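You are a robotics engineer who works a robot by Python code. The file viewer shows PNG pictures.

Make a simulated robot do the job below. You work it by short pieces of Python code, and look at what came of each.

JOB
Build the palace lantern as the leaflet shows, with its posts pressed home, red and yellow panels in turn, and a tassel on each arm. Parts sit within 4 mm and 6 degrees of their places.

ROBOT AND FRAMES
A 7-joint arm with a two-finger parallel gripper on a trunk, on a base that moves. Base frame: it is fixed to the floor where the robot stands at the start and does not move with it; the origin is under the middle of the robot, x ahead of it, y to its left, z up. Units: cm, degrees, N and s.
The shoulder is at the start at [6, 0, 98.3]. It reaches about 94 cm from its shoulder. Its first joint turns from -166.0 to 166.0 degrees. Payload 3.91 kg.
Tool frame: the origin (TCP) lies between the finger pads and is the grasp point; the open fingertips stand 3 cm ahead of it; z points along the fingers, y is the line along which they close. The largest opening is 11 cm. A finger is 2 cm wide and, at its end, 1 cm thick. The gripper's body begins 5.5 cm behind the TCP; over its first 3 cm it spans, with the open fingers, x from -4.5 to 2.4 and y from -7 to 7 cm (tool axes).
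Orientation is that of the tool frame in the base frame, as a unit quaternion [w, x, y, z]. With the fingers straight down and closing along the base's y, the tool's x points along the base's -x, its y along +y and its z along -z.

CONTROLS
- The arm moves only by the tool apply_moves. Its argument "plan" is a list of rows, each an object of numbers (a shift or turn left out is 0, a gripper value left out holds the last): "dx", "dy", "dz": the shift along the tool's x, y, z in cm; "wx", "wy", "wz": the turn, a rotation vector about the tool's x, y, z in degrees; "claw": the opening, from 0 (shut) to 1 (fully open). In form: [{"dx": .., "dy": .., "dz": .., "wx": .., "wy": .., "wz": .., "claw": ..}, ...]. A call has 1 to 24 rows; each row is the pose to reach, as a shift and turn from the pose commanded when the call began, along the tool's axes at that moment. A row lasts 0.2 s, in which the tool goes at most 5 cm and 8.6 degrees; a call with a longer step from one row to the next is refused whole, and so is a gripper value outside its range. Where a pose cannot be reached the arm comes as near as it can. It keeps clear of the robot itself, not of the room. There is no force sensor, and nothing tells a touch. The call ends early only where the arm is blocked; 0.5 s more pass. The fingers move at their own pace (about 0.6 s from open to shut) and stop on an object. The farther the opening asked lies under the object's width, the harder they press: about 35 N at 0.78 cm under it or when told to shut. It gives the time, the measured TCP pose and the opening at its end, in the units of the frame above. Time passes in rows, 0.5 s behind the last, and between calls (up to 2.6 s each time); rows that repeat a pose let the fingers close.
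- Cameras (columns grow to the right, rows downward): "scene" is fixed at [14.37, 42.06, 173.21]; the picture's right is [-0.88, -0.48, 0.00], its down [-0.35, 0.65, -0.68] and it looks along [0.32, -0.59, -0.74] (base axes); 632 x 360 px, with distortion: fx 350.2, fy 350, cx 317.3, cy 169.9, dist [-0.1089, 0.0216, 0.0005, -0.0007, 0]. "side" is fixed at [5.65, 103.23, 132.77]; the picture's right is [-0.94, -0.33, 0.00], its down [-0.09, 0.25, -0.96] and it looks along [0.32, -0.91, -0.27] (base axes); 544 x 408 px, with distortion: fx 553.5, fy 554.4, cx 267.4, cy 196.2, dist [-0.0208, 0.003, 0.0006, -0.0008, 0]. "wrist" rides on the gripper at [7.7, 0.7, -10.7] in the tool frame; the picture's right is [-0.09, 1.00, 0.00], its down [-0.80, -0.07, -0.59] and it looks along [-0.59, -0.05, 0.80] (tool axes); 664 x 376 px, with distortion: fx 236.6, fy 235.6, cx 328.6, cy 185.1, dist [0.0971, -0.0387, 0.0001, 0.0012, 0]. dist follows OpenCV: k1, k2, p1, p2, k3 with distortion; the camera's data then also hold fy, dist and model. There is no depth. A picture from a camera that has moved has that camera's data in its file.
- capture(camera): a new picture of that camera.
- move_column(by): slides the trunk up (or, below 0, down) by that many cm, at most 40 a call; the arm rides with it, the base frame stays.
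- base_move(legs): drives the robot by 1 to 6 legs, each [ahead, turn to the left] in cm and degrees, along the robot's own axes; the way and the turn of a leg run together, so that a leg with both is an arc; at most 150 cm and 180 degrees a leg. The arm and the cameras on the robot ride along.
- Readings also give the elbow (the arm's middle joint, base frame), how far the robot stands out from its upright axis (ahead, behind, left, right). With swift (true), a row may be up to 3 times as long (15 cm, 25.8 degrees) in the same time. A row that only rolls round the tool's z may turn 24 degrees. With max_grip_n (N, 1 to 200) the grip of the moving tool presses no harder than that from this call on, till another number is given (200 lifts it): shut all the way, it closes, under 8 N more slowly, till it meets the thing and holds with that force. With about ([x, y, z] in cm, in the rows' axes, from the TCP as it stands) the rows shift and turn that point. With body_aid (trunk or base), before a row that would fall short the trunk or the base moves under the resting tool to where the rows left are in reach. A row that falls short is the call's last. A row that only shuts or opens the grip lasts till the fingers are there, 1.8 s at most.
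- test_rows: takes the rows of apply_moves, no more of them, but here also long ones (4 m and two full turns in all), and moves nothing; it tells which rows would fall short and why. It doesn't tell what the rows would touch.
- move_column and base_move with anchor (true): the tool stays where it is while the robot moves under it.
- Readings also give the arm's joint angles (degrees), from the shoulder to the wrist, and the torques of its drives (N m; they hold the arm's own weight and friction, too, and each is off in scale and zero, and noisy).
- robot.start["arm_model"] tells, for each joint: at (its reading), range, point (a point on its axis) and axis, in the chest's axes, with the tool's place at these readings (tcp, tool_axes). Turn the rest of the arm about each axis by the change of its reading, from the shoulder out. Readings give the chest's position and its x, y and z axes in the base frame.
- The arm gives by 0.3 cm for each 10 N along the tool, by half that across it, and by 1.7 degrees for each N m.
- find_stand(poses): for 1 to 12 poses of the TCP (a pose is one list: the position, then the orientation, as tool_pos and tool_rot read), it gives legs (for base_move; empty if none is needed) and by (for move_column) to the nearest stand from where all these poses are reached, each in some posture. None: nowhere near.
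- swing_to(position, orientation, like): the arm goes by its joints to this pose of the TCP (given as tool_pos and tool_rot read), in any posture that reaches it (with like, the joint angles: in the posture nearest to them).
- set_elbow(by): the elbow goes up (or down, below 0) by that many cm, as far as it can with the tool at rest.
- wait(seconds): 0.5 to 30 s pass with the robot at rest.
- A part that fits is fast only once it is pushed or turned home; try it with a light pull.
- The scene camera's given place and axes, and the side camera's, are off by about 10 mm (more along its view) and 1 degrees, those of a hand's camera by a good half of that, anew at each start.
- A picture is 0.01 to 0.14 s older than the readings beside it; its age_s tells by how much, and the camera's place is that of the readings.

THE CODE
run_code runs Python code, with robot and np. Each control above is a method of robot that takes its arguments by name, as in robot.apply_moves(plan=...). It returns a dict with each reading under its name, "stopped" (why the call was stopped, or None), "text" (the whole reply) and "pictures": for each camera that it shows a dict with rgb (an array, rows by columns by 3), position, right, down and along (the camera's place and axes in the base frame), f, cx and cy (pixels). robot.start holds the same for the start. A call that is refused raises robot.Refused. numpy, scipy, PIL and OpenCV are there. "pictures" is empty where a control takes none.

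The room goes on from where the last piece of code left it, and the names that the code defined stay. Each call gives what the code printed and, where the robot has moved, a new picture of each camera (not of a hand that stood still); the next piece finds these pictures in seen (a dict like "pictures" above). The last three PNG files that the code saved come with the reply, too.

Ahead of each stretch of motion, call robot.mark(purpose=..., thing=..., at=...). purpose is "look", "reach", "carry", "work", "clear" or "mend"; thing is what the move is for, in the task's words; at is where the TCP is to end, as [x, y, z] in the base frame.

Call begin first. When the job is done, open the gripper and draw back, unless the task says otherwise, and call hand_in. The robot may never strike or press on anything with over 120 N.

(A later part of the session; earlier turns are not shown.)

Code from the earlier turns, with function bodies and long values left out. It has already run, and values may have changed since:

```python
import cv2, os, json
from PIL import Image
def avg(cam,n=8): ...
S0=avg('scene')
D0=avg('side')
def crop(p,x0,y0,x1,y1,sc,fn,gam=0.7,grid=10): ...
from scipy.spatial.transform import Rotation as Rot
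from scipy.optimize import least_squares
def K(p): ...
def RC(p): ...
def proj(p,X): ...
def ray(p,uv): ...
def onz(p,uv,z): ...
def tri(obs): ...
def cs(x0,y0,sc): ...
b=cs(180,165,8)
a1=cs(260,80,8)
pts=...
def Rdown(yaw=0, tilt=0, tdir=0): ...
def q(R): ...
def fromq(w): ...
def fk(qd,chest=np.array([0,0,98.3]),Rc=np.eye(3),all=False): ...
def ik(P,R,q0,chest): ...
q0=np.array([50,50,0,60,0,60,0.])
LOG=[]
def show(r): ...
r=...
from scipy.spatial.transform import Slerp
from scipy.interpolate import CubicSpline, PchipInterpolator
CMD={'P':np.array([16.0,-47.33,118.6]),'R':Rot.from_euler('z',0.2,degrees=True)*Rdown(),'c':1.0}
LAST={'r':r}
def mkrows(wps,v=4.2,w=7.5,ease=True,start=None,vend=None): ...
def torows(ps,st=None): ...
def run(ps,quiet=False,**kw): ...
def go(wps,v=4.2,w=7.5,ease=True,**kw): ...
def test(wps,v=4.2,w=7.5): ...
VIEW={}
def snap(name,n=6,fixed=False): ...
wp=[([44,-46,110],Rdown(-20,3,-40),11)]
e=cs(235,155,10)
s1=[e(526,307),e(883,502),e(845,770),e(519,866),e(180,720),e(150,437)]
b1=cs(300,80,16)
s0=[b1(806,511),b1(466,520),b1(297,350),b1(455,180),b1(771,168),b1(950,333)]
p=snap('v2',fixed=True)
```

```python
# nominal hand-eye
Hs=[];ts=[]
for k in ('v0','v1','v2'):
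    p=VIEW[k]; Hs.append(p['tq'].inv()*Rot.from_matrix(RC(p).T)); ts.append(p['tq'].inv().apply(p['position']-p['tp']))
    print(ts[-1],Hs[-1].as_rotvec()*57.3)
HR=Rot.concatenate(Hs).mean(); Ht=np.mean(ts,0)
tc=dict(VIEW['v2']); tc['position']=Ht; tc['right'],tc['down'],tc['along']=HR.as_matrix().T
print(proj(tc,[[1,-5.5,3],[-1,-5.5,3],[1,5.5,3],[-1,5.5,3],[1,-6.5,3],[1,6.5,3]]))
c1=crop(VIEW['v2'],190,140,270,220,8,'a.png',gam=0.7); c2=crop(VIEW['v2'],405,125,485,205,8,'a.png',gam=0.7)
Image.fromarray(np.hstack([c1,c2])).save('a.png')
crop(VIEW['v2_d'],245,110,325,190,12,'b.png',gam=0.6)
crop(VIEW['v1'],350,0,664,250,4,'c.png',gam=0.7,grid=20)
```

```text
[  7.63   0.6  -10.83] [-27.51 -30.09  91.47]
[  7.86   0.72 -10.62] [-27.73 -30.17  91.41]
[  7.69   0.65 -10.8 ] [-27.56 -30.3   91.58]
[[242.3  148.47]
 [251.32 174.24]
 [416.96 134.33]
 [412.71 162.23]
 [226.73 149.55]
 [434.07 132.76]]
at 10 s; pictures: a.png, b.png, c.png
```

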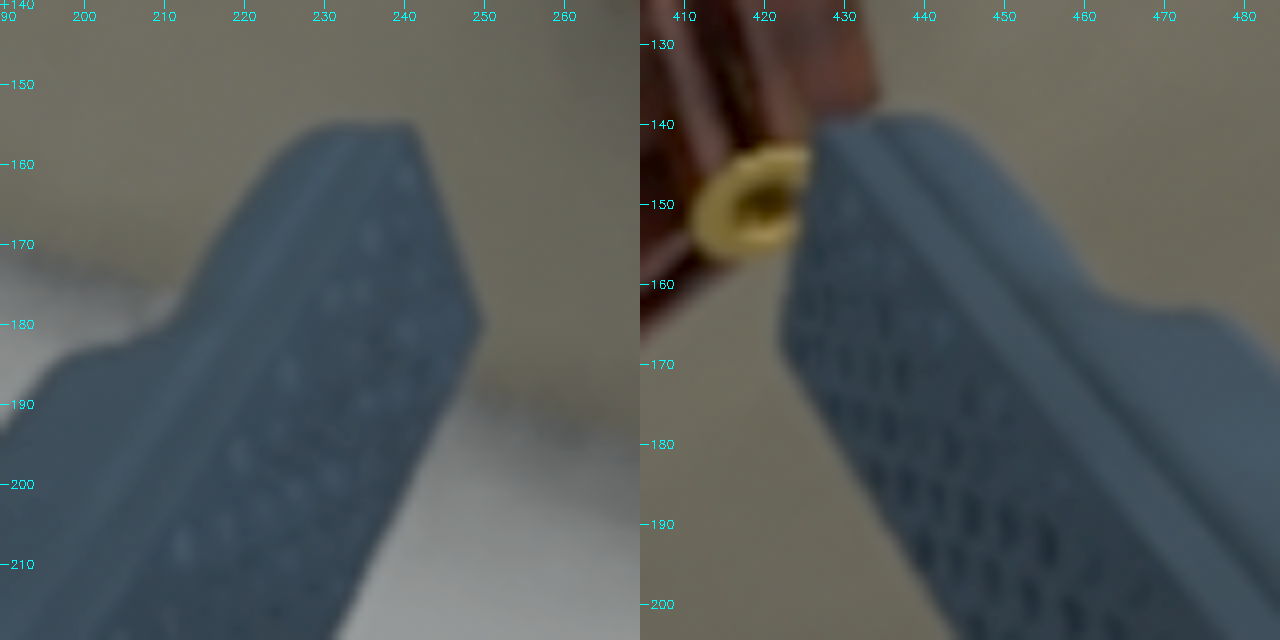

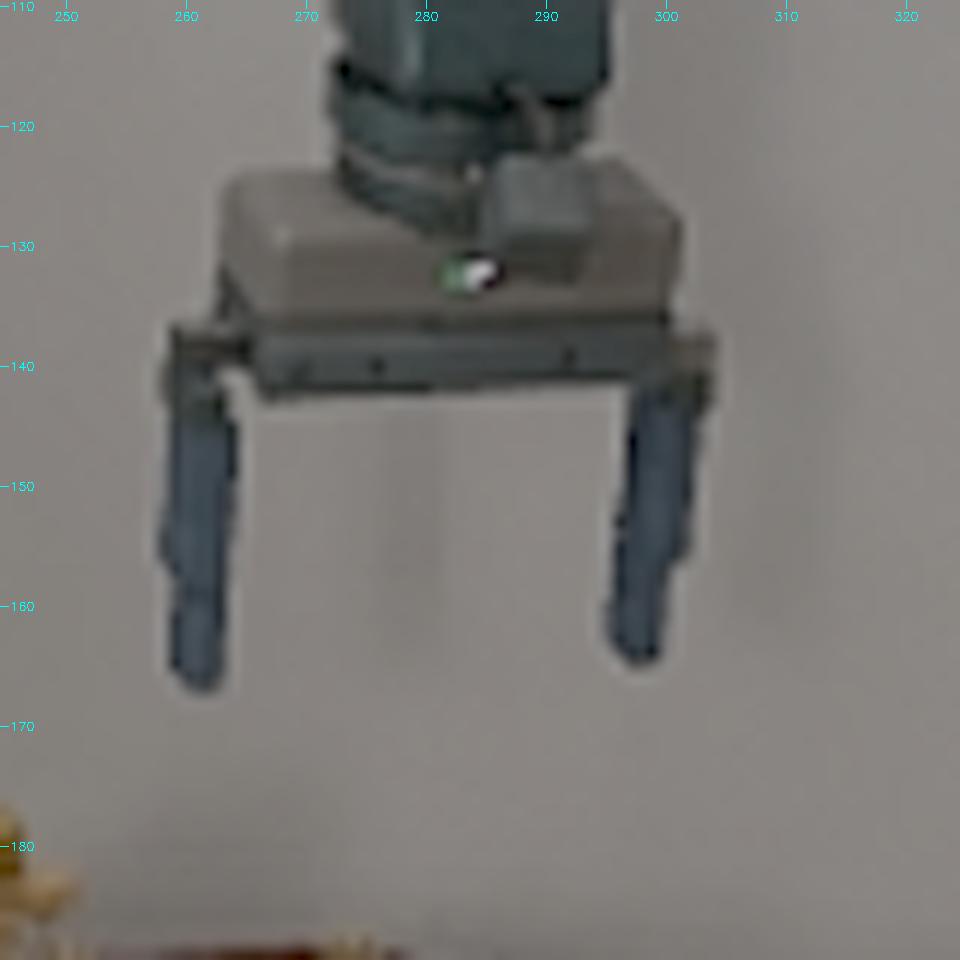

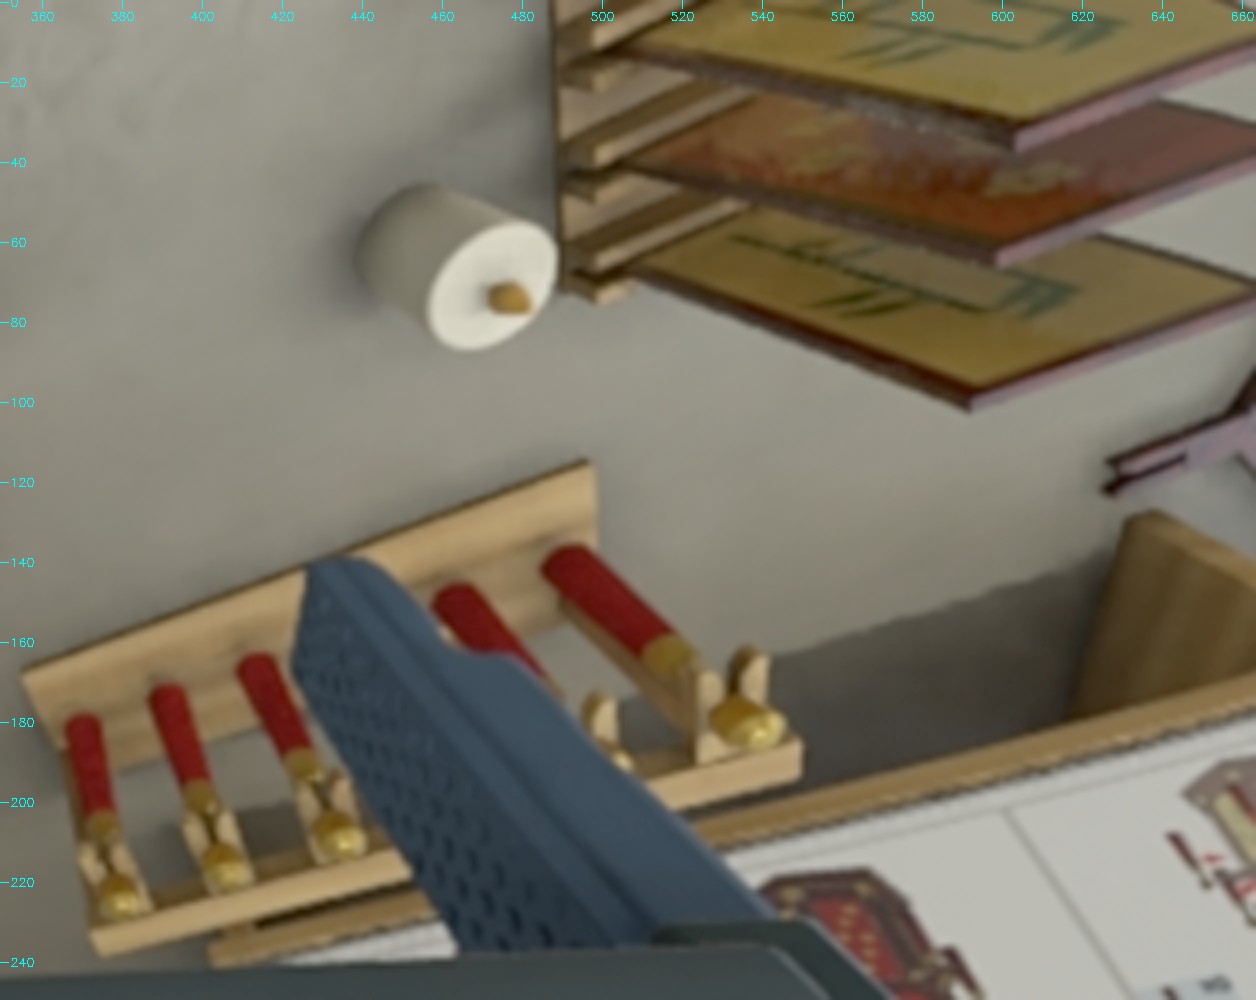

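```python
OBS=[]   # (view, pointname, uv, sigma)
def ob(v,n,uv,s=0.5): 
    global OBS
    OBS=[o for o in OBS if not(o[0]==v and o[1]==n)]; OBS.append((v,n,np.array(uv,float),s))
for k,(u,v) in pts.items():
    if k.startswith('sock'): continue
    sg=0.35 if k.startswith('hole') else 0.8
    ob('S',k,u,sg); ob('D',k,v,sg)
f=cs(180,20,4)
s2=[f(555,275),f(898,286),f(962,520),f(777,674),f(546,669),f(409,508)]
for i in range(6):
    ob('v1','s%d'%i,s1[i],0.4); ob('S','s%d'%i,s0[i],0.4); ob('v2','s%d'%i,s2[i],0.4 if i!=2 else 1)
ob('D','s0',b(818,275),0.7);ob('D','s5',b(879,229),0.7);ob('D','s4',b(752,190),1)
ob('v2','cup',f(686,496)); ob('v1','cup',e(526,587)); ob('S','cup',b1(622,362),0.7)
ob('v2','bc0',f(505,112),.8); ob('v1','bc0',e(553,90),.8); ob('S','bc0',b1(852,687),1)
ob('v2','bc1',f(945,127),1); ob('v1','bc1',e(1003,347),1); ob('S','bc1',b1(418,688),1)
g=cs(350,0,4)
for n,uv in dict(t0=(750,722),t3=(341,838),t4=(226,870),t5=(119,900),p0far=(969,405),p1far=(997,260),p2far=(1015,143),trk=(590,461),trktop=(802,776)).items(): ob('v1',n,g(*uv),1.0)
ob('v1','cand',g(493,285),.6); ob('S','cand',a1(586,683),1.2)
ob('v1','trk2',g(21,672),.8); ob('S','trk2',a1(533,436),.8)
# tool-fixed points  (name starts with T:, value in tool frame)
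TP={'LA':[1,-5.51,3],'LB':[-1,-5.51,3],'RA':[1,5.51,3],'RB':[-1,5.51,3],'L':[0,-6,3],'R':[0,6,3]}
TOBS=[('W',None,'LA',(241.2,154.8),.7),('W',None,'LB',(250,180),.7),('W',None,'RA',(426.3,139),.7),('W',None,'RB',(421.7,167.3),.7)]
h=cs(280,40,9); h2=cs(245,110,12); h3=cs(345,0,9)
TOBS+=[('D','v1','R',h(206,940),.7),('D','v1','L',h(428,885),.7),('D','v2','R',h2(198,686),.7),('D','v2','L',h2(636,660),.7),('S','v1','R',h3(143,945),1),('S','v1','L',h3(380,802),1)]
def camadj(p,x):
    p2=dict(p); M=RC(p).T
    p2['position']=p['position']+M@x[:3]; M2=M@Rot.from_rotvec(np.radians(x[3:6])).as_matrix()
    p2['right'],p2['down'],p2['along']=M2.T; return p2
def toolpose(v):
    # blend of the three sources of the tool pose
    p=VIEW[v]; Rc=Rot.from_matrix(RC(p).T)*HR.inv(); Pc=p['position']-Rc.apply(Ht)
    return (Pc+p['tp'])/2, Rot.concatenate([Rc,p['tq']]).mean()
def wcam(P,R,he):
    p=dict(tc); p['position']=P+R.apply(Ht); p['right'],p['down'],p['along']=(R*HR).as_matrix().T
    return camadj(p,he)
CAL={'he':np.zeros(6),'S':np.zeros(6),'D':np.zeros(6),'tip':0.,'dv':{}}
PT={}; EXTRA=[]
from scipy.sparse import lil_matrix
def BA(verbose=True):
    names=sorted({o[1] for o in OBS if sum(1 for z in OBS if z[1]==o[1])>1})
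    vs=sorted({o[0] for o in OBS if o[0] not in 'SD'}|{o[1] for o in TOBS if o[1]})
    tp={v:toolpose(v) for v in vs}
    for n in names:
        if n not in PT: PT[n]=tri([(cam(o[0]),o[2]) for o in OBS if o[1]==n])[0]
    x0=np.r_[CAL['he'],CAL['S'],CAL['D'],CAL['tip'],np.concatenate([CAL['dv'].get(v,np.zeros(6)) for v in vs]),np.concatenate([PT[n] for n in names])]
    ni={n:i for i,n in enumerate(names)}; ob_=[o for o in OBS if o[1] in ni]
    grp={v:[o for o in ob_ if o[0]==v] for v in ['S','D']+vs}
    grp={v:(np.array([ni[o[1]] for o in g_]),np.array([o[2] for o in g_]),np.array([o[3] for o in g_]),g_) for v,g_ in grp.items() if g_}
    def fun(x,rep=False):
        he=x[:6]; cams={'S':camadj(S0,x[6:12]),'D':camadj(D0,x[12:18]),'W':camadj(tc,he)}; tip=x[18]
        dv=x[19:19+6*len(vs)].reshape(-1,6); X=x[19+6*len(vs):].reshape(-1,3); po={}
        for v,d in zip(vs,dv):
            po[v]=(tp[v][0]+d[:3],Rot.from_rotvec(np.radians(d[3:]))*tp[v][1]); cams[v]=wcam(*po[v],he)
        res=[he/[.4,.4,.7,.5,.5,.5],x[6:12]/[1,1,1.5,1,1,1],x[12:18]/[1,1,1.5,1,1,1],[tip/0.25],(dv/[.06,.06,.06,.1,.1,.1]).ravel()]
        for v,(idx,uv,sg,g_) in grp.items():
            e_=proj(cams[v],X[idx])-uv; res.append((e_/sg[:,None]).ravel())
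            if rep:
                for o,ee in zip(g_,e_):
                    if np.linalg.norm(ee)>2*o[3]: print('  big',v,o[1],ee)
        for c_,v,n,uv,sg in TOBS:
            T=np.array(TP[n],float)+[0,0,tip*(TP[n][2]==3)]; ee=proj(cams[c_],T if v is None else po[v][0]+po[v][1].apply(T))[0]-uv; res.append(ee/sg)
            if rep and np.linalg.norm(ee)>1.5*sg: print('  big tool',c_,v,n,ee)
        D_={n:X[i] for n,i in ni.items()}
        for fx in EXTRA: res.append(np.ravel(fx(D_)))
        return np.concatenate(res)
    s=least_squares(fun,x0,loss='soft_l1',f_scale=1.5,x_scale='jac',max_nfev=40)
    x=s.x; CAL.update(he=x[:6],S=x[6:12],D=x[12:18],tip=x[18])
    for i,v in enumerate(vs): CAL['dv'][v]=x[19+6*i:25+6*i]
    for n,X in zip(names,x[19+6*len(vs):].reshape(-1,3)): PT[n]=X
    cov=np.linalg.inv(s.jac.T@s.jac); sd=np.sqrt(np.diag(cov)); global SD
    SD={n:sd[19+6*len(vs)+3*i:22+6*len(vs)+3*i] for i,n in enumerate(names)}
    if verbose:
        fun(x,True); print('rms',np.sqrt(np.mean(s.fun**2)).round(2),'he',x[:6],'+-',sd[:6],'tip',x[18].round(2),'\nS',x[6:12],'D',x[12:18])
def tpose(v):
    P,R=toolpose(v); d=CAL['dv'].get(v,np.zeros(6)); return P+d[:3],Rot.from_rotvec(np.radians(d[3:]))*R
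def cam(v):
    if v=='S': return camadj(S0,CAL['S'])
    if v=='D': return camadj(D0,CAL['D'])
    if v=='W': return camadj(tc,CAL['he'])
    c_=wcam(*tpose(v),CAL['he']); c_['rgb']=VIEW[v]['rgb']; return c_
def level(ns,s=0.03): return lambda D_:[(D_[n][2]-np.mean([D_[m][2] for m in ns]))/s for n in ns]
EXTRA=[level(['s%d'%i for i in range(6)]),level(['hole%d'%i for i in range(6)]),level(['t%d'%i for i in range(6)],.1),level(['pA','pB','pC','pD','pE','pF'],.1)]
BA()
for n in PT: print(n,PT[n],SD[n])
```

```text
rms 0.32 he [-0.26 -0.32  0.68  0.1   0.09  0.14] +- [0.07 0.17 0.21 0.24 0.22 0.2 ] tip -0.17 
S [-0.37 -0.19  1.03 -0.12 -1.02  1.07] D [-0.29 -0.26  0.61  0.16  0.07 -0.13]
bc0 [ 56.93 -61.    80.74] [0.15 0.19 0.52]
bc1 [ 66.67 -55.69  80.84] [0.31 0.16 0.6 ]
cand [ 51.29 -30.52  87.44] [0.29 0.24 0.62]
cup [ 66.15 -66.63  83.91] [0.31 0.33 0.57]
hole0 [79.58  4.02 80.91] [0.43 0.4  0.44]
hole1 [72.61 -0.98 80.91] [0.37 0.37 0.44]
hole2 [64.8   2.64 80.91] [0.33 0.38 0.44]
hole3 [64.07 11.09 80.9 ] [0.35 0.41 0.44]
hole4 [71.03 16.06 80.91] [0.4  0.43 0.44]
hole5 [78.72 12.5  80.91] [0.45 0.42 0.44]
knob [71.61  7.83 86.76] [0.46 0.5  0.5 ]
p0far [ 54.25 -24.97  97.06] [0.17 0.16 0.31]
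p0near [ 54.54 -19.73  96.86] [0.31 0.52 0.42]
p1far [ 50.84 -25.03  97.15] [0.15 0.16 0.31]
p1near [ 50.61 -18.42  97.43] [0.29 0.51 0.41]
p2far [ 48.47 -25.03  97.11] [0.14 0.16 0.31]
p2near [ 48.17 -18.65  97.27] [0.29 0.52 0.42]
p3far [ 44.09 -25.33  96.88] [0.26 0.55 0.42]
p3near [ 44.1  -18.75  97.14] [0.26 0.51 0.41]
p4far [ 41.63 -25.53  96.69] [0.25 0.55 0.42]
p4near [ 41.46 -18.61  97.16] [0.25 0.51 0.41]
p5far [ 37.27 -25.56  96.75] [0.25 0.55 0.42]
p5near [ 37.31 -19.29  96.82] [0.25 0.52 0.42]
pA [47.77 19.81 98.81] [0.33 0.46 0.39]
pB [43.57 19.79 98.79] [0.32 0.46 0.39]
pC [39.37 19.78 98.77] [0.31 0.47 0.39]
pD [47.65 15.68 98.8 ] [0.32 0.45 0.39]
pE [43.52 15.65 98.8 ] [0.31 0.45 0.39]
pF [39.38 15.56 98.81] [0.3  0.45 0.39]
prk [ 36.53 -18.44  80.15] [0.28 0.53 0.5 ]
rack1 [49.71 21.79 82.32] [0.38 0.51 0.51]
rack2 [37.18 21.81 82.61] [0.35 0.5  0.5 ]
rack3 [37.23 13.91 82.38] [0.33 0.48 0.49]
s0 [ 59.08 -62.3   84.56] [0.11 0.13 0.34]
s1 [ 66.56 -58.31  84.56] [0.15 0.12 0.34]
s2 [ 73.73 -62.77  84.56] [0.22 0.18 0.34]
s3 [ 73.5  -71.28  84.56] [0.21 0.22 0.34]
s4 [ 66.   -75.28  84.56] [0.16 0.24 0.34]
s5 [ 58.82 -70.79  84.56] [0.11 0.2  0.34]
t0 [ 66.21 -26.74  93.84] [0.23 0.17 0.32]
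t1 [ 66.24 -30.91  93.87] [0.3  0.4  0.32]
t2 [ 66.32 -35.19  93.87] [0.3  0.42 0.32]
t3 [ 66.37 -39.37  93.87] [0.23 0.16 0.32]
t4 [ 66.36 -43.63  93.88] [0.23 0.17 0.32]
t5 [ 66.34 -47.86  93.87] [0.23 0.18 0.32]
tb0 [ 66.02 -26.32  82.54] [0.4  0.6  0.52]
trk [ 63.5  -24.87  80.44] [0.26 0.2  0.39]
trk2 [ 63.26 -49.75  80.69] [0.38 0.24 0.61]
trktop [ 70.21 -24.74  93.22] [0.26 0.18 0.34]
at 10 s; pictures: none, as the robot has not moved
```

```python
def circ(c,r,n=48):
    t=np.linspace(0,2*np.pi,n+1); return np.c_[c[0]+r*np.cos(t),c[1]+r*np.sin(t),np.full(n+1,c[2])]
def overlay(cm,im,curves,box,sc,fn,gam=0.6,grid=10,col=(0,255,0)):
    x0,y0,x1,y1=box; c=crop(im,x0,y0,x1,y1,sc,fn,gam,grid)
    for cv_ in curves:
        cl=col
        if isinstance(cv_,tuple): cv_,cl=cv_
        uv=(proj(cm,cv_)-[x0,y0]+0.5)*sc
        if len(uv)==1: cv2.drawMarker(c,tuple(np.round(uv[0]).astype(int).tolist()),cl,cv2.MARKER_CROSS,10,1)
        else: cv2.polylines(c,[np.round(uv*16).astype(np.int32)],False,cl,1,cv2.LINE_AA,4)
    Image.fromarray(c).save(fn); return c
SS=np.array([PT['s%d'%i] for i in range(6)]); BC=SS.mean(0); print(BC,np.linalg.norm(SS-BC,axis=1),np.degrees(np.arctan2(*(SS-BC)[:,1::-1].T)))
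cv_=[circ(s_,1.05) for s_ in SS]+[circ(s_,.45) for s_ in SS]+[(circ(s_-[0,0,2.5],1.05),(255,255,0)) for s_ in SS]+[circ([BC[0],BC[1],83.8],2.3),circ([BC[0],BC[1],83.8],1.9),(circ([BC[0],BC[1],82.05],2.3),(255,255,0)),(circ([BC[0],BC[1],82.05],1.9),(255,255,0))]
overlay(cam('v2'),VIEW['v2'],cv_,(255,40,445,200),7,'a.png');
```

```text
[ 66.28 -66.79  84.56] [8.49 8.48 8.47 8.5  8.5  8.47] [ 148.05   88.12   28.33  -31.9   -91.94 -151.79]
at 10 s; pictures: a.png
```

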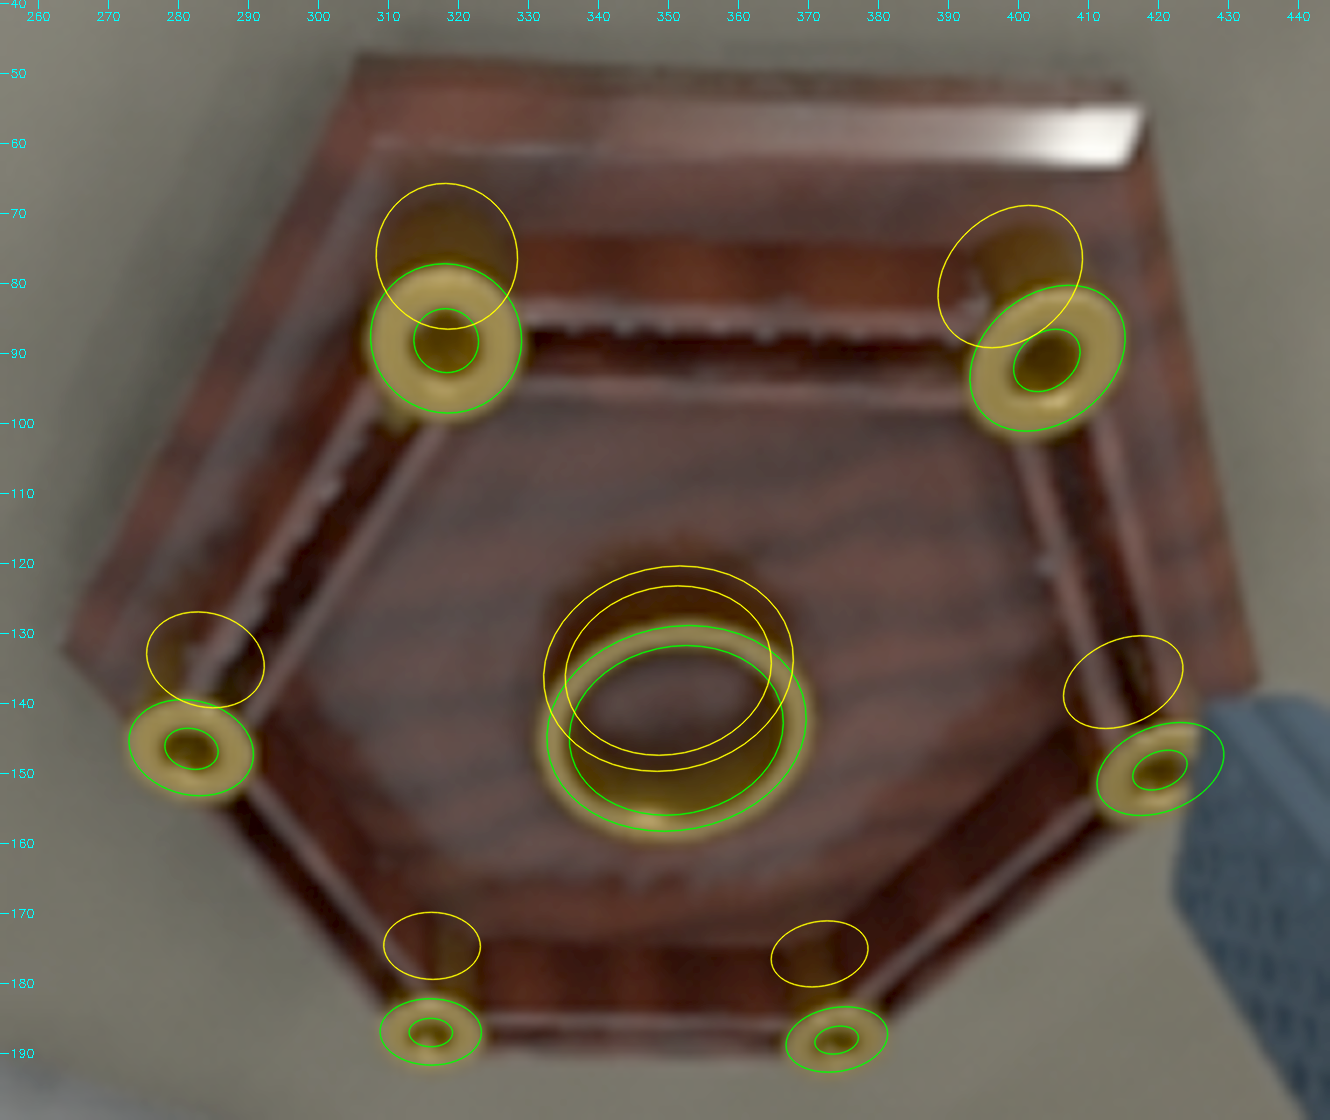

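```python
Rg=Rdown(-53,17,-53); zt=Rg.as_matrix()[:,2]
Pg=np.array([BC[0],BC[1],83.25])-zt*2.37
robot.mark(purpose='reach',thing='lantern base',at=Pg.round(1).tolist())
go([(Pg+[0,0,3.5]-zt*1.0,Rg,6.6)],v=3.5); p=snap('v3',fixed=True)
overlay(cam('v3'),p,cv_,(150,0,520,260),3,'a.png',grid=20);
```

```text
t 11.4 rows 5 cmd [ 65.69 -66.    89.97] err [0.06 0.14 0.04] rot err [0.18 0.21 0.28] open 6.58 q [55.1, 64.4, 4.7, 47.8, -5.4, 51.1, 2.2] chest z 106.18 stopped None
at 12 s; pictures: scene, wrist, side, a.png
```

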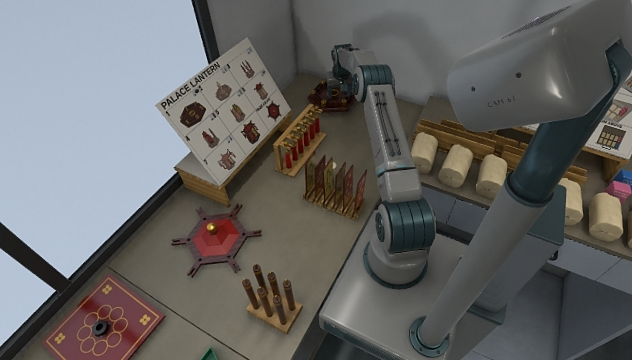

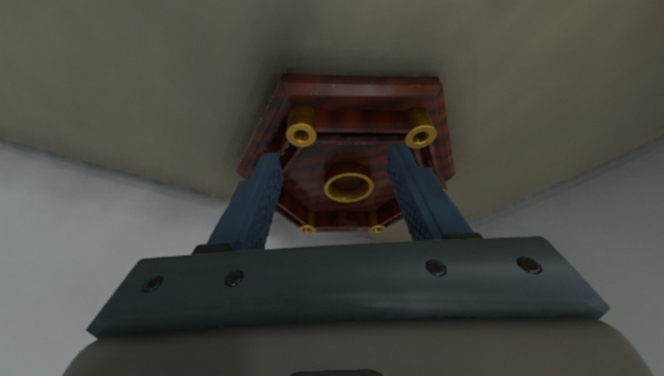

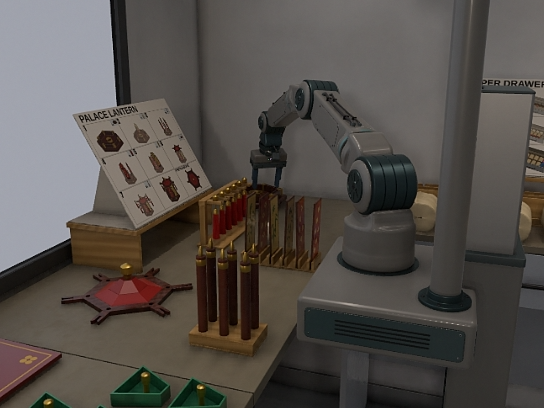

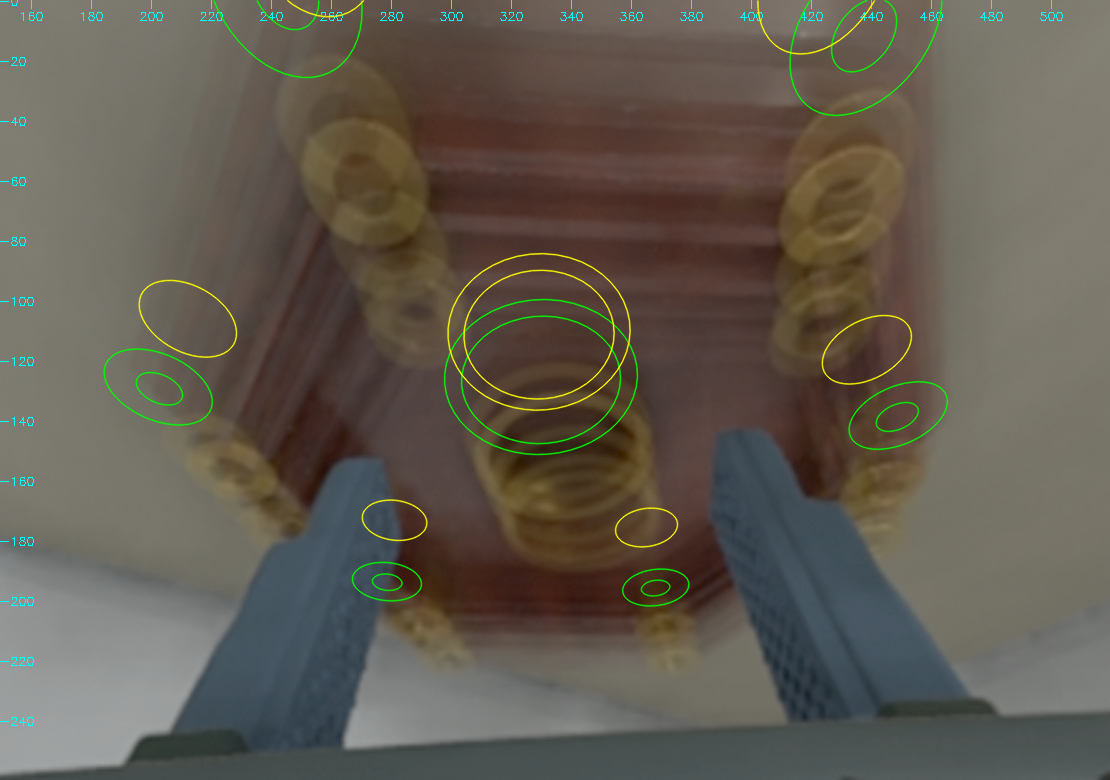

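```python
a_=robot.capture(camera='wrist'); print(a_['text'], {k:v for k,v in a_['pictures']['wrist'].items() if k in('position','along','age_s')})
ims=[robot.capture(camera='wrist')['pictures']['wrist']['rgb'].astype(float) for _ in range(6)]
print([np.abs(i-ims[0]).mean().round(2) for i in ims], np.abs(ims[-1]-seen['wrist']['rgb']).mean())
del VIEW['v3']
p=snap('v3',fixed=True)
print(p['position'],VIEW['v2']['position'])
crop(p,210,50,490,260,4,'a.png',gam=0.6,grid=20)
crop(VIEW['v3_s'],280,40,390,140,9,'b.png',gam=0.6)
```

```text
taken {'position': array([ 59.88, -57.11,  98.07]), 'along': array([ 0.44, -0.67, -0.6 ]), 'age_s': 0.024}
[np.float64(0.0), np.float64(1.6), np.float64(2.2), np.float64(5.26), np.float64(6.66), np.float64(5.34)] 0.8791989767580962
[ 59.88 -57.11  98.07] [ 53.75 -52.1  107.97]
at 12 s; pictures: a.png, b.png
```

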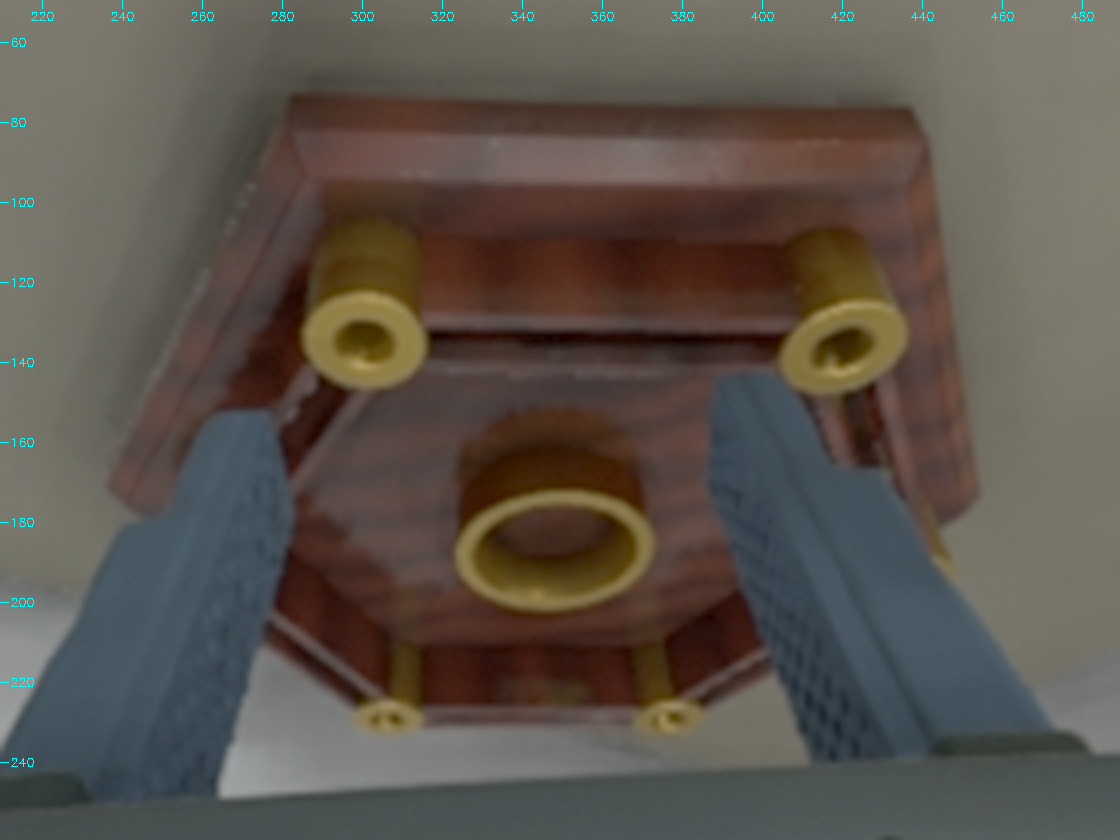

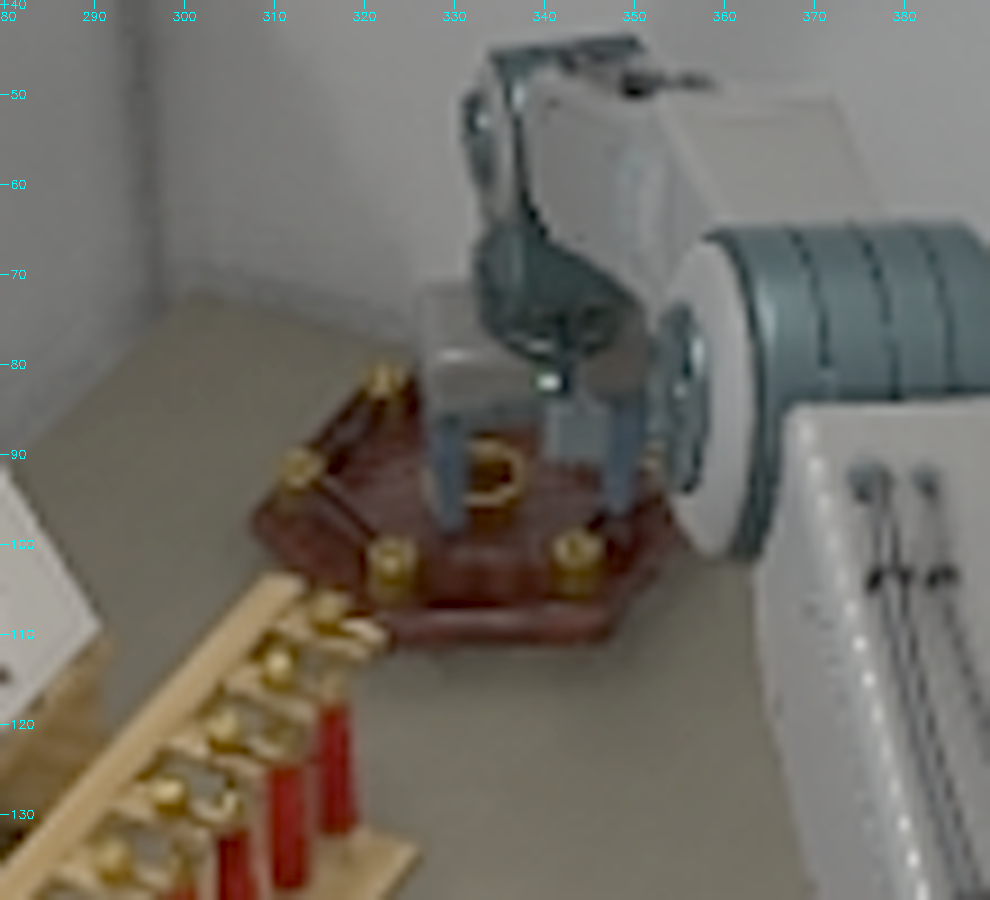

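```python
f=cs(210,50,4)
s3={0:f(364,341),1:f(843,346),3:f(668,717),4:f(388,717)}
X={i:onz(cam('v3'),u,84.56)[0] for i,u in s3.items()}; print(X)
Cn=np.mean(list(X.values()),0); print('centre',Cn,'cup',onz(cam('v3'),f(554,549),83.85),[np.linalg.norm(x-Cn).round(2) for x in X.values()],[np.degrees(np.arctan2(*(x-Cn)[1::-1])).round(1) for x in X.values()])
k_=cs(280,40,9)
print('scene',onz(cam('S'),[k_(576,549),k_(392,554),k_(299,467),k_(384,380)],84.56))
for tilt in (25,30,33,36,40):
    R=Rdown(-53,tilt,-53); zt=R.as_matrix()[:,2]; P=np.array([Cn[0],Cn[1],83.3])-zt*2.3
    x,e_=ik(P,R,q0,[14.05,-5.4,106.2]); print(tilt,P,x,round(e_,2)); test([(P,R,6.6)])
```

```text
{0: array([ 64.5 , -67.84,  84.56]), 1: array([ 71.83, -63.62,  84.56]), 3: array([ 79.04, -76.32,  84.56]), 4: array([ 71.74, -80.48,  84.56])}
centre [ 71.78 -72.07  84.56] cup [[ 71.64 -71.88  83.85]] [np.float64(8.41), np.float64(8.44), np.float64(8.42), np.float64(8.41)] [np.float64(149.9), np.float64(89.6), np.float64(-30.4), np.float64(-90.3)]
scene [[ 64.46 -67.85  84.56]
 [ 71.92 -63.68  84.56]
 [ 79.17 -67.86  84.56]
 [ 79.   -76.28  84.56]]
25 [ 71.19 -71.29  85.38] [52.09 86.19  0.09 11.88 -0.56 55.69  1.1 ] 1.17
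4 rows: would fall short: row 3, 4 (row 3: the arm is stretched; short by 0.7 cm and 1.0 degrees; no clear posture reaches the last pose from here; it does with the base 20.0 cm ahead and 0.0 to the left; it does with the tool turned by [-24.0, -18.0, 0.0] degrees about the base axes; with body_aid the robot looks for a place from which the rows are in reach)
30 [ 71.09 -71.15  85.29] [52.03 81.47 -0.17 22.99 -0.46 45.55  1.23] 0.0
4 rows: every row is in reach
33 [ 71.02 -71.07  85.23] [51.97 76.86 -0.25 33.71 -0.54 36.44  1.38] 0.0
4 rows: every row is in reach
36 [ 70.96 -70.99  85.16] [51.91 74.22 -0.35 40.45 -0.63 29.34  1.55] 0.0
4 rows: every row is in reach
40 [ 70.89 -70.89  85.06] [51.81 71.88 -0.53 47.16 -0.75 20.98  1.81] 0.0
5 rows: every row is in reach
at 12 s; pictures: scene, wrist, side
```

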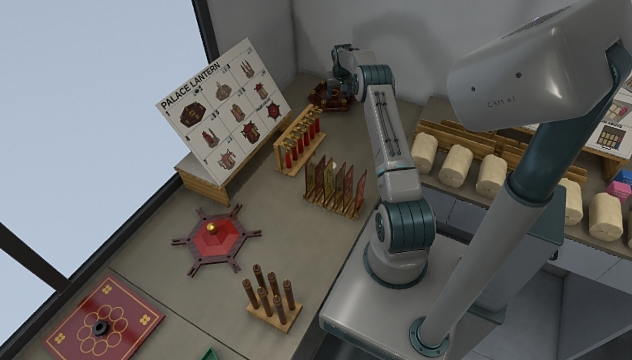

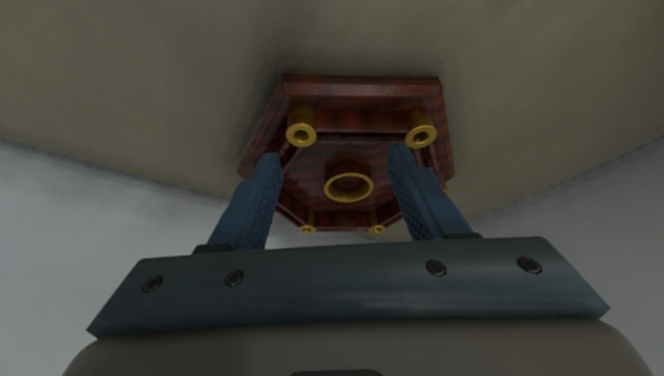

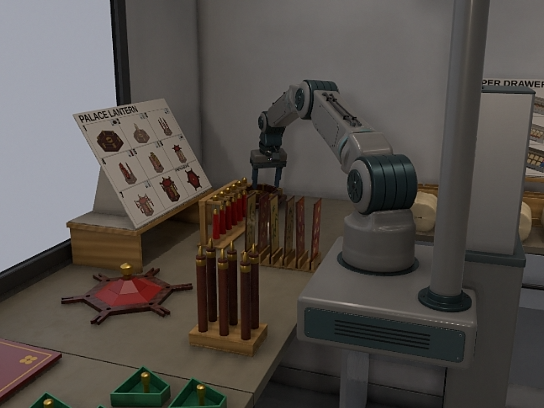

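```python
BC1=np.array([71.83,-72.13])
Rg=Rdown(-53,32,-53); zt=Rg.as_matrix()[:,2]
Pg=np.r_[BC1,83.32]-zt*2.245
robot.mark(purpose='reach',thing='lantern base',at=Pg.round(1).tolist())
go([(Pg-zt*2.5+[0,0,.7],Rg,6.4,3),(Pg,Rg,6.4,1.5)],w=6); p=snap('v4')
cv_=[circ(np.r_[BC1,83.7],2.45),circ(np.r_[BC1,83.7],1.9),(circ(np.r_[BC1,81.95],2.45),(255,255,0))]+[circ(np.r_[BC1+8.485*np.array([np.cos(t),np.sin(t)]),84.48],1.15) for t in np.radians(29.7+60*np.arange(6))]
overlay(cam('v4'),p,cv_,(150,0,520,260),3,'a.png',grid=20);
```

```text
t 13.5 rows 6 cmd [ 71.11 -71.18  85.22] err [-0.03  0.1   0.26] rot err [-0.03  0.    0.13] open 6.43 q [53.4, 78.0, 4.1, 30.8, -5.7, 39.3, 2.7] chest z 106.19 stopped None
at 13 s; pictures: scene, wrist, side, a.png
```

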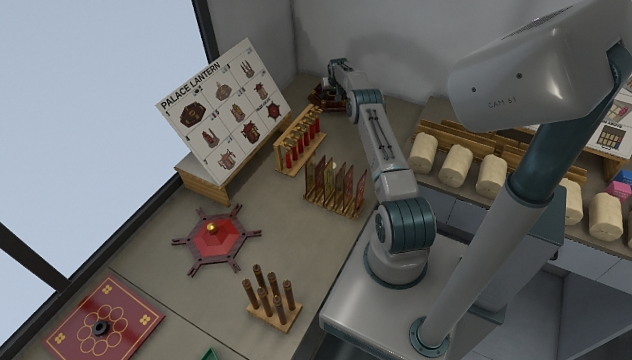

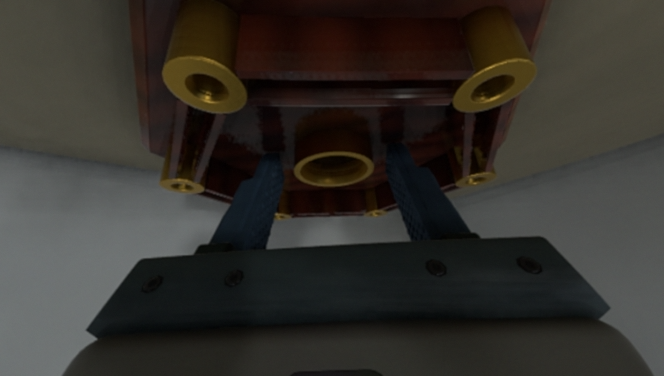

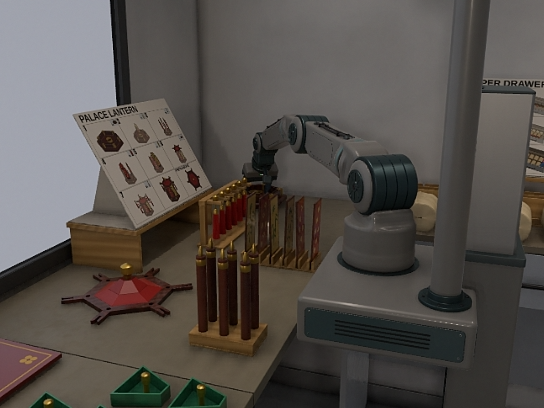

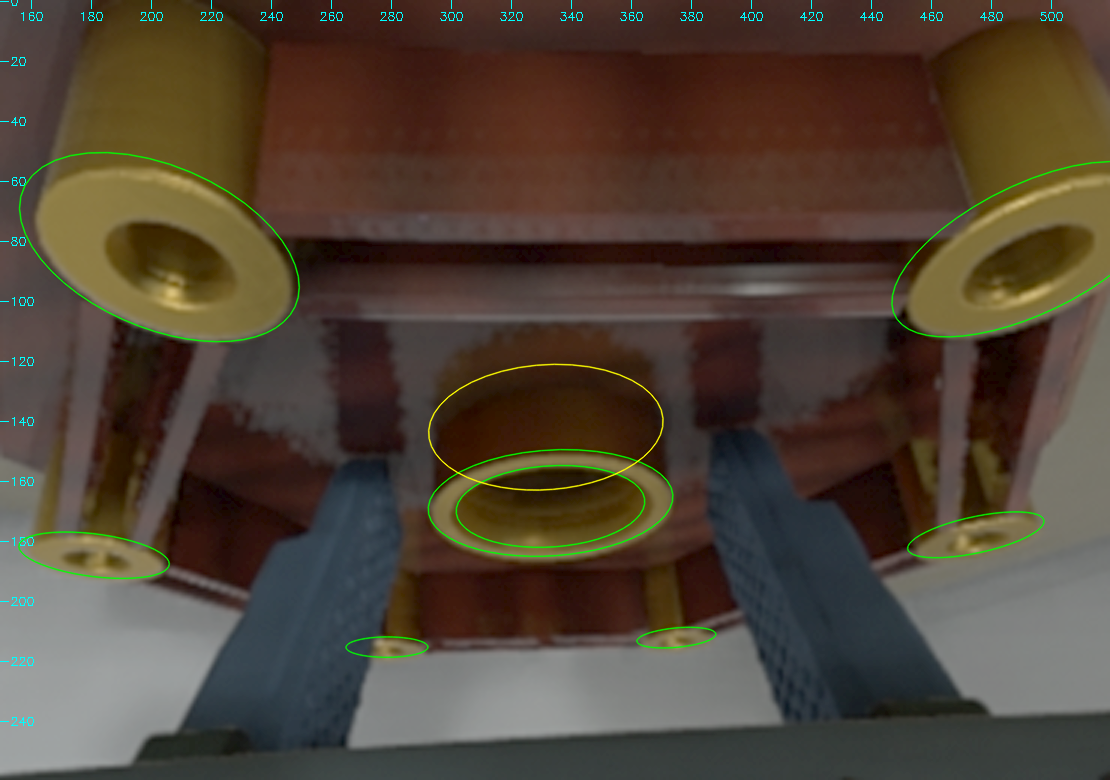

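```python
f3=cs(150,0,3)
for i,u in s3.items(): ob('v3','n%d'%i,u,0.4)
for i,u in {0:k_(576,549),1:k_(392,554),2:k_(299,467),3:k_(384,380)}.items(): ob('S','n%d'%i,u,0.5)
for i,u,sg in [(0,f3(171,263),1.),(1,f3(1030,265),1.),(2,f3(978,538),.7),(3,f3(678,638),.7),(4,f3(388,648),1)]: ob('v4','n%d'%i,u,sg)
Pg=Pg+[0,0,.3]
run([(Pg,Rg,6.0/11),(Pg,Rg,0.)]+[(Pg,Rg,0.)])
robot.mark(purpose='carry',thing='lantern base',at=[48,-3.5,85.5])
go([(Pg+[-.9,1.2,4],Rg,0)],v=1.5); p=snap('v5')
crop(p,100,0,580,260,2,'a.png',gam=0.6,grid=20);print(LAST['r']['joint torques'])
```

```text
t 14.9 rows 3 cmd [ 71.11 -71.18  85.52] err [-0.01  0.09 -0.04] rot err [0.09 0.07 0.24] open 4.72 q [53.4, 77.8, 4.0, 31.3, -5.7, 39.1, 2.7] chest z 106.17 stopped None
t 17.1 rows 4 cmd [ 70.21 -69.98  89.52] err [0.03 0.18 0.15] rot err [ 0.3  -0.    0.35] open 4.61 q [53.7, 68.8, 3.8, 43.1, -5.5, 36.4, 3.2] chest z 106.22 stopped None
[0.31, -47.69, 0.81, -13.31, -0.01, -1.84, 0.11]
at 17 s; pictures: scene, wrist, side, a.png
```

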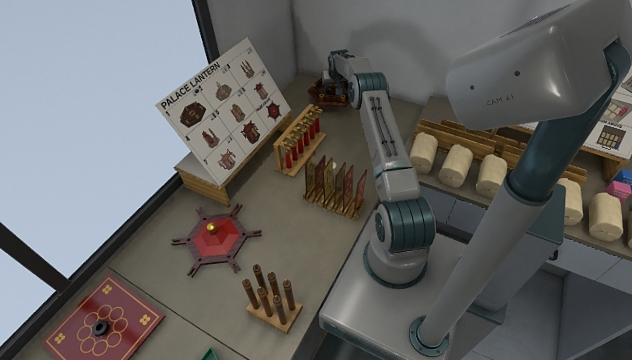

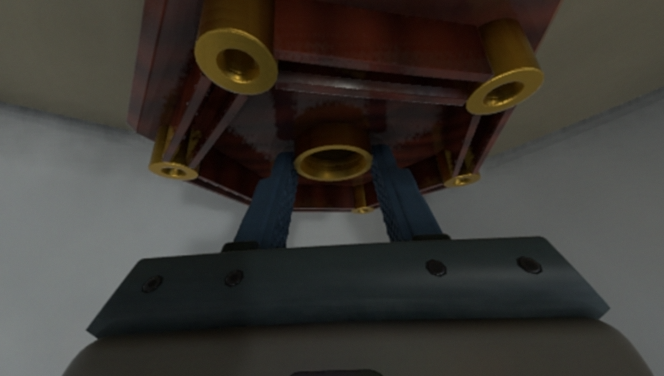

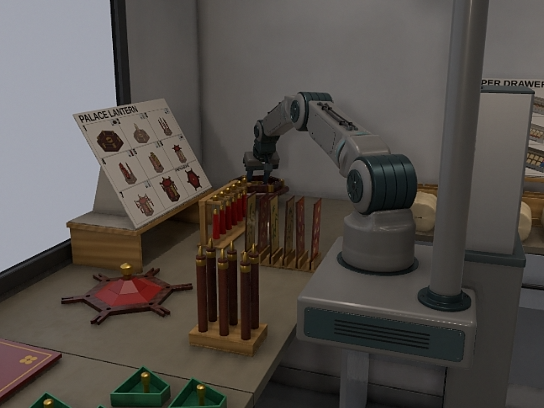

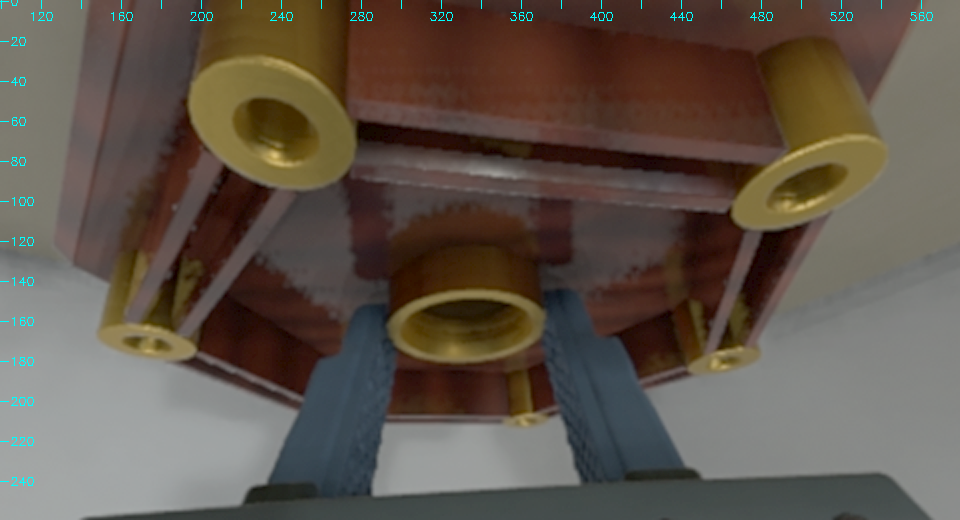

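```python
ob('v4','n5',f3(97,560),.7); ob('v3','n5',(0,0),1) if 0 else None
def hexfit(ns,R=8.5,s=0.02,ang=None):
    def fx(D_):
        X=np.array([D_[n] for n in ns]); k=np.array([int(n[-1]) for n in ns]) if ang is None else np.array(ang)
        M=R*np.exp(-1j*np.radians(60*k)); Z=X[:,0]+1j*X[:,1]
        a_=np.sum((Z-Z.mean())*np.conj(M-M.mean()))/np.sum(abs(M-M.mean())**2)
        rr=(Z-Z.mean())-a_*(M-M.mean())
        return np.r_[rr.real/s,rr.imag/s,(X[:,2]-X[:,2].mean())/s,(abs(a_)-1)*R/0.05]
    return fx
EXTRA=[hexfit(['s%d'%i for i in range(6)]),hexfit(['n%d'%i for i in range(5)]),hexfit(['hole%d'%i for i in range(6)]),level(['t%d'%i for i in range(6)],.1),level(['pA','pB','pC','pD','pE','pF'],.1),level(['s0','n0'],.02)]
BA()
for n in ('s0','n0','hole0','hole2','trk','prk','cand','t0','t5'): print(n,PT[n],SD[n])
f5=cs(100,0,2)
uv=np.array([f5(274,126),f5(808,187),f5(728,358),f5(526,421),f5(148,345)]); kk=np.array([0,1,2,3,5])
def basepose(cm,uv,kk,c0,a0):
    def fun(x):
        t=np.radians(x[5]-60*kk); M=np.c_[8.5*np.cos(t),8.5*np.sin(t),0*t]
        return (proj(cm,x[:3]+Rot.from_rotvec(np.radians([x[3],x[4],0])).apply(M))-uv).ravel()
    s=least_squares(fun,np.r_[c0,0,0,a0]); return s.x,np.abs(s.fun).max()
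xb,e_=basepose(cam('v5'),uv,kk,[71,-71,88.5],150); print(xb,e_)
Pv,Rv=tpose('v5'); print(Pv, xb[:3]-Pv)
```

```text
rms 0.31 he [-0.28 -0.38  0.74  0.02  0.15  0.16] +- [0.06 0.13 0.16 0.13 0.17 0.15] tip -0.1 
S [-0.27 -0.12  1.17 -0.1  -1.07  1.08] D [-0.17 -0.26  0.85  0.15  0.02 -0.07]
s0 [ 59.12 -62.32  84.49] [0.08 0.09 0.19]
n0 [ 64.52 -67.83  84.49] [0.07 0.1  0.19]
hole0 [79.47  4.01 80.96] [0.31 0.33 0.33]
hole2 [64.78  2.63 80.96] [0.27 0.32 0.33]
trk [ 63.5  -24.87  80.42] [0.22 0.17 0.3 ]
prk [ 36.55 -18.43  80.14] [0.26 0.52 0.44]
cand [ 51.31 -30.53  87.39] [0.27 0.23 0.58]
t0 [ 66.2  -26.74  93.81] [0.2  0.15 0.23]
t5 [ 66.34 -47.85  93.83] [0.21 0.18 0.23]
[ 71.02 -70.88  88.22   0.48  -0.01 142.63] 1.5925687043541075
[ 70.24 -69.88  89.54] [ 0.78 -1.   -1.32]
at 17 s; pictures: none, as the robot has not moved
```

```python
def Rc_(y): return Rdown(y,32,y)
wp=[([66.5,-66,99],Rc_(-53),0,3.2),([61,-58,105.5],Rc_(-50),0,3.5),([57.5,-35,107],Rc_(-25),0,4),([56.8,-3.8,105.5],Rc_(14.4),0,4)]
test(wp)
ps=mkrows(wp); qq=np.array(LAST['r']['joint angles'])
for P,R,c_ in ps[::3]+ps[-1:]:
    qq,e_=ik(P,R,qq,[14.05,-5.4,106.2]); print(P,qq,round(e_,2))
for z in (105.5,95,85.8):
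    qq,e_=ik(np.array([47.8,-3.8,z]),Rc_(14.4),qq,[5.05,-5.4,106.2]); print(z,qq,round(e_,2))
```

```text
22 rows: every row is in reach
[ 69.76 -69.62  91.2 ] [52.59 66.63  1.24 44.78 -2.42 36.63  2.1 ] 0.0
[ 66.46 -65.95  99.07] [52.7  50.98  0.49 62.97 -1.13 34.07  1.22] 0.0
[ 61.44 -59.13 105.2 ] [53.41 33.84  0.94 84.18  1.52 30.03 -3.52] 0.0
[ 58.96 -48.9  106.5 ] [ 52.66  20.23   3.01 104.27  11.49  24.47 -20.1 ] 0.0
[ 57.58 -36.59 106.99] [ 45.77   7.46   2.56 121.43  23.1   21.84 -35.91] 0.0
[ 57.14 -24.98 106.88] [ 34.82  -1.66   1.69 132.53  30.81  21.68 -46.86] 0.0
[ 56.87 -13.35 106.35] [ 20.3   -7.51   2.22 139.58  32.65  20.61 -48.41] 0.0
[ 56.8  -3.8 105.5] [  5.46  -8.14   2.84 141.9   31.69  17.89 -44.81] 0.0
[ 56.8  -3.8 105.5] [  3.29  -8.13   0.84 141.9   30.74  17.72 -43.9 ] 0.0
105.5 [  2.66  -8.13   0.25 141.9   30.45  17.67 -43.62] 0.0
95 [  -4.52    8.97   -7.35  147.    119.37   11.54 -134.13] 0.95
85.8 [  -5.56   28.59   -8.73  147.    152.46   27.86 -167.51] 1.47
at 17 s; pictures: scene, wrist, side
```

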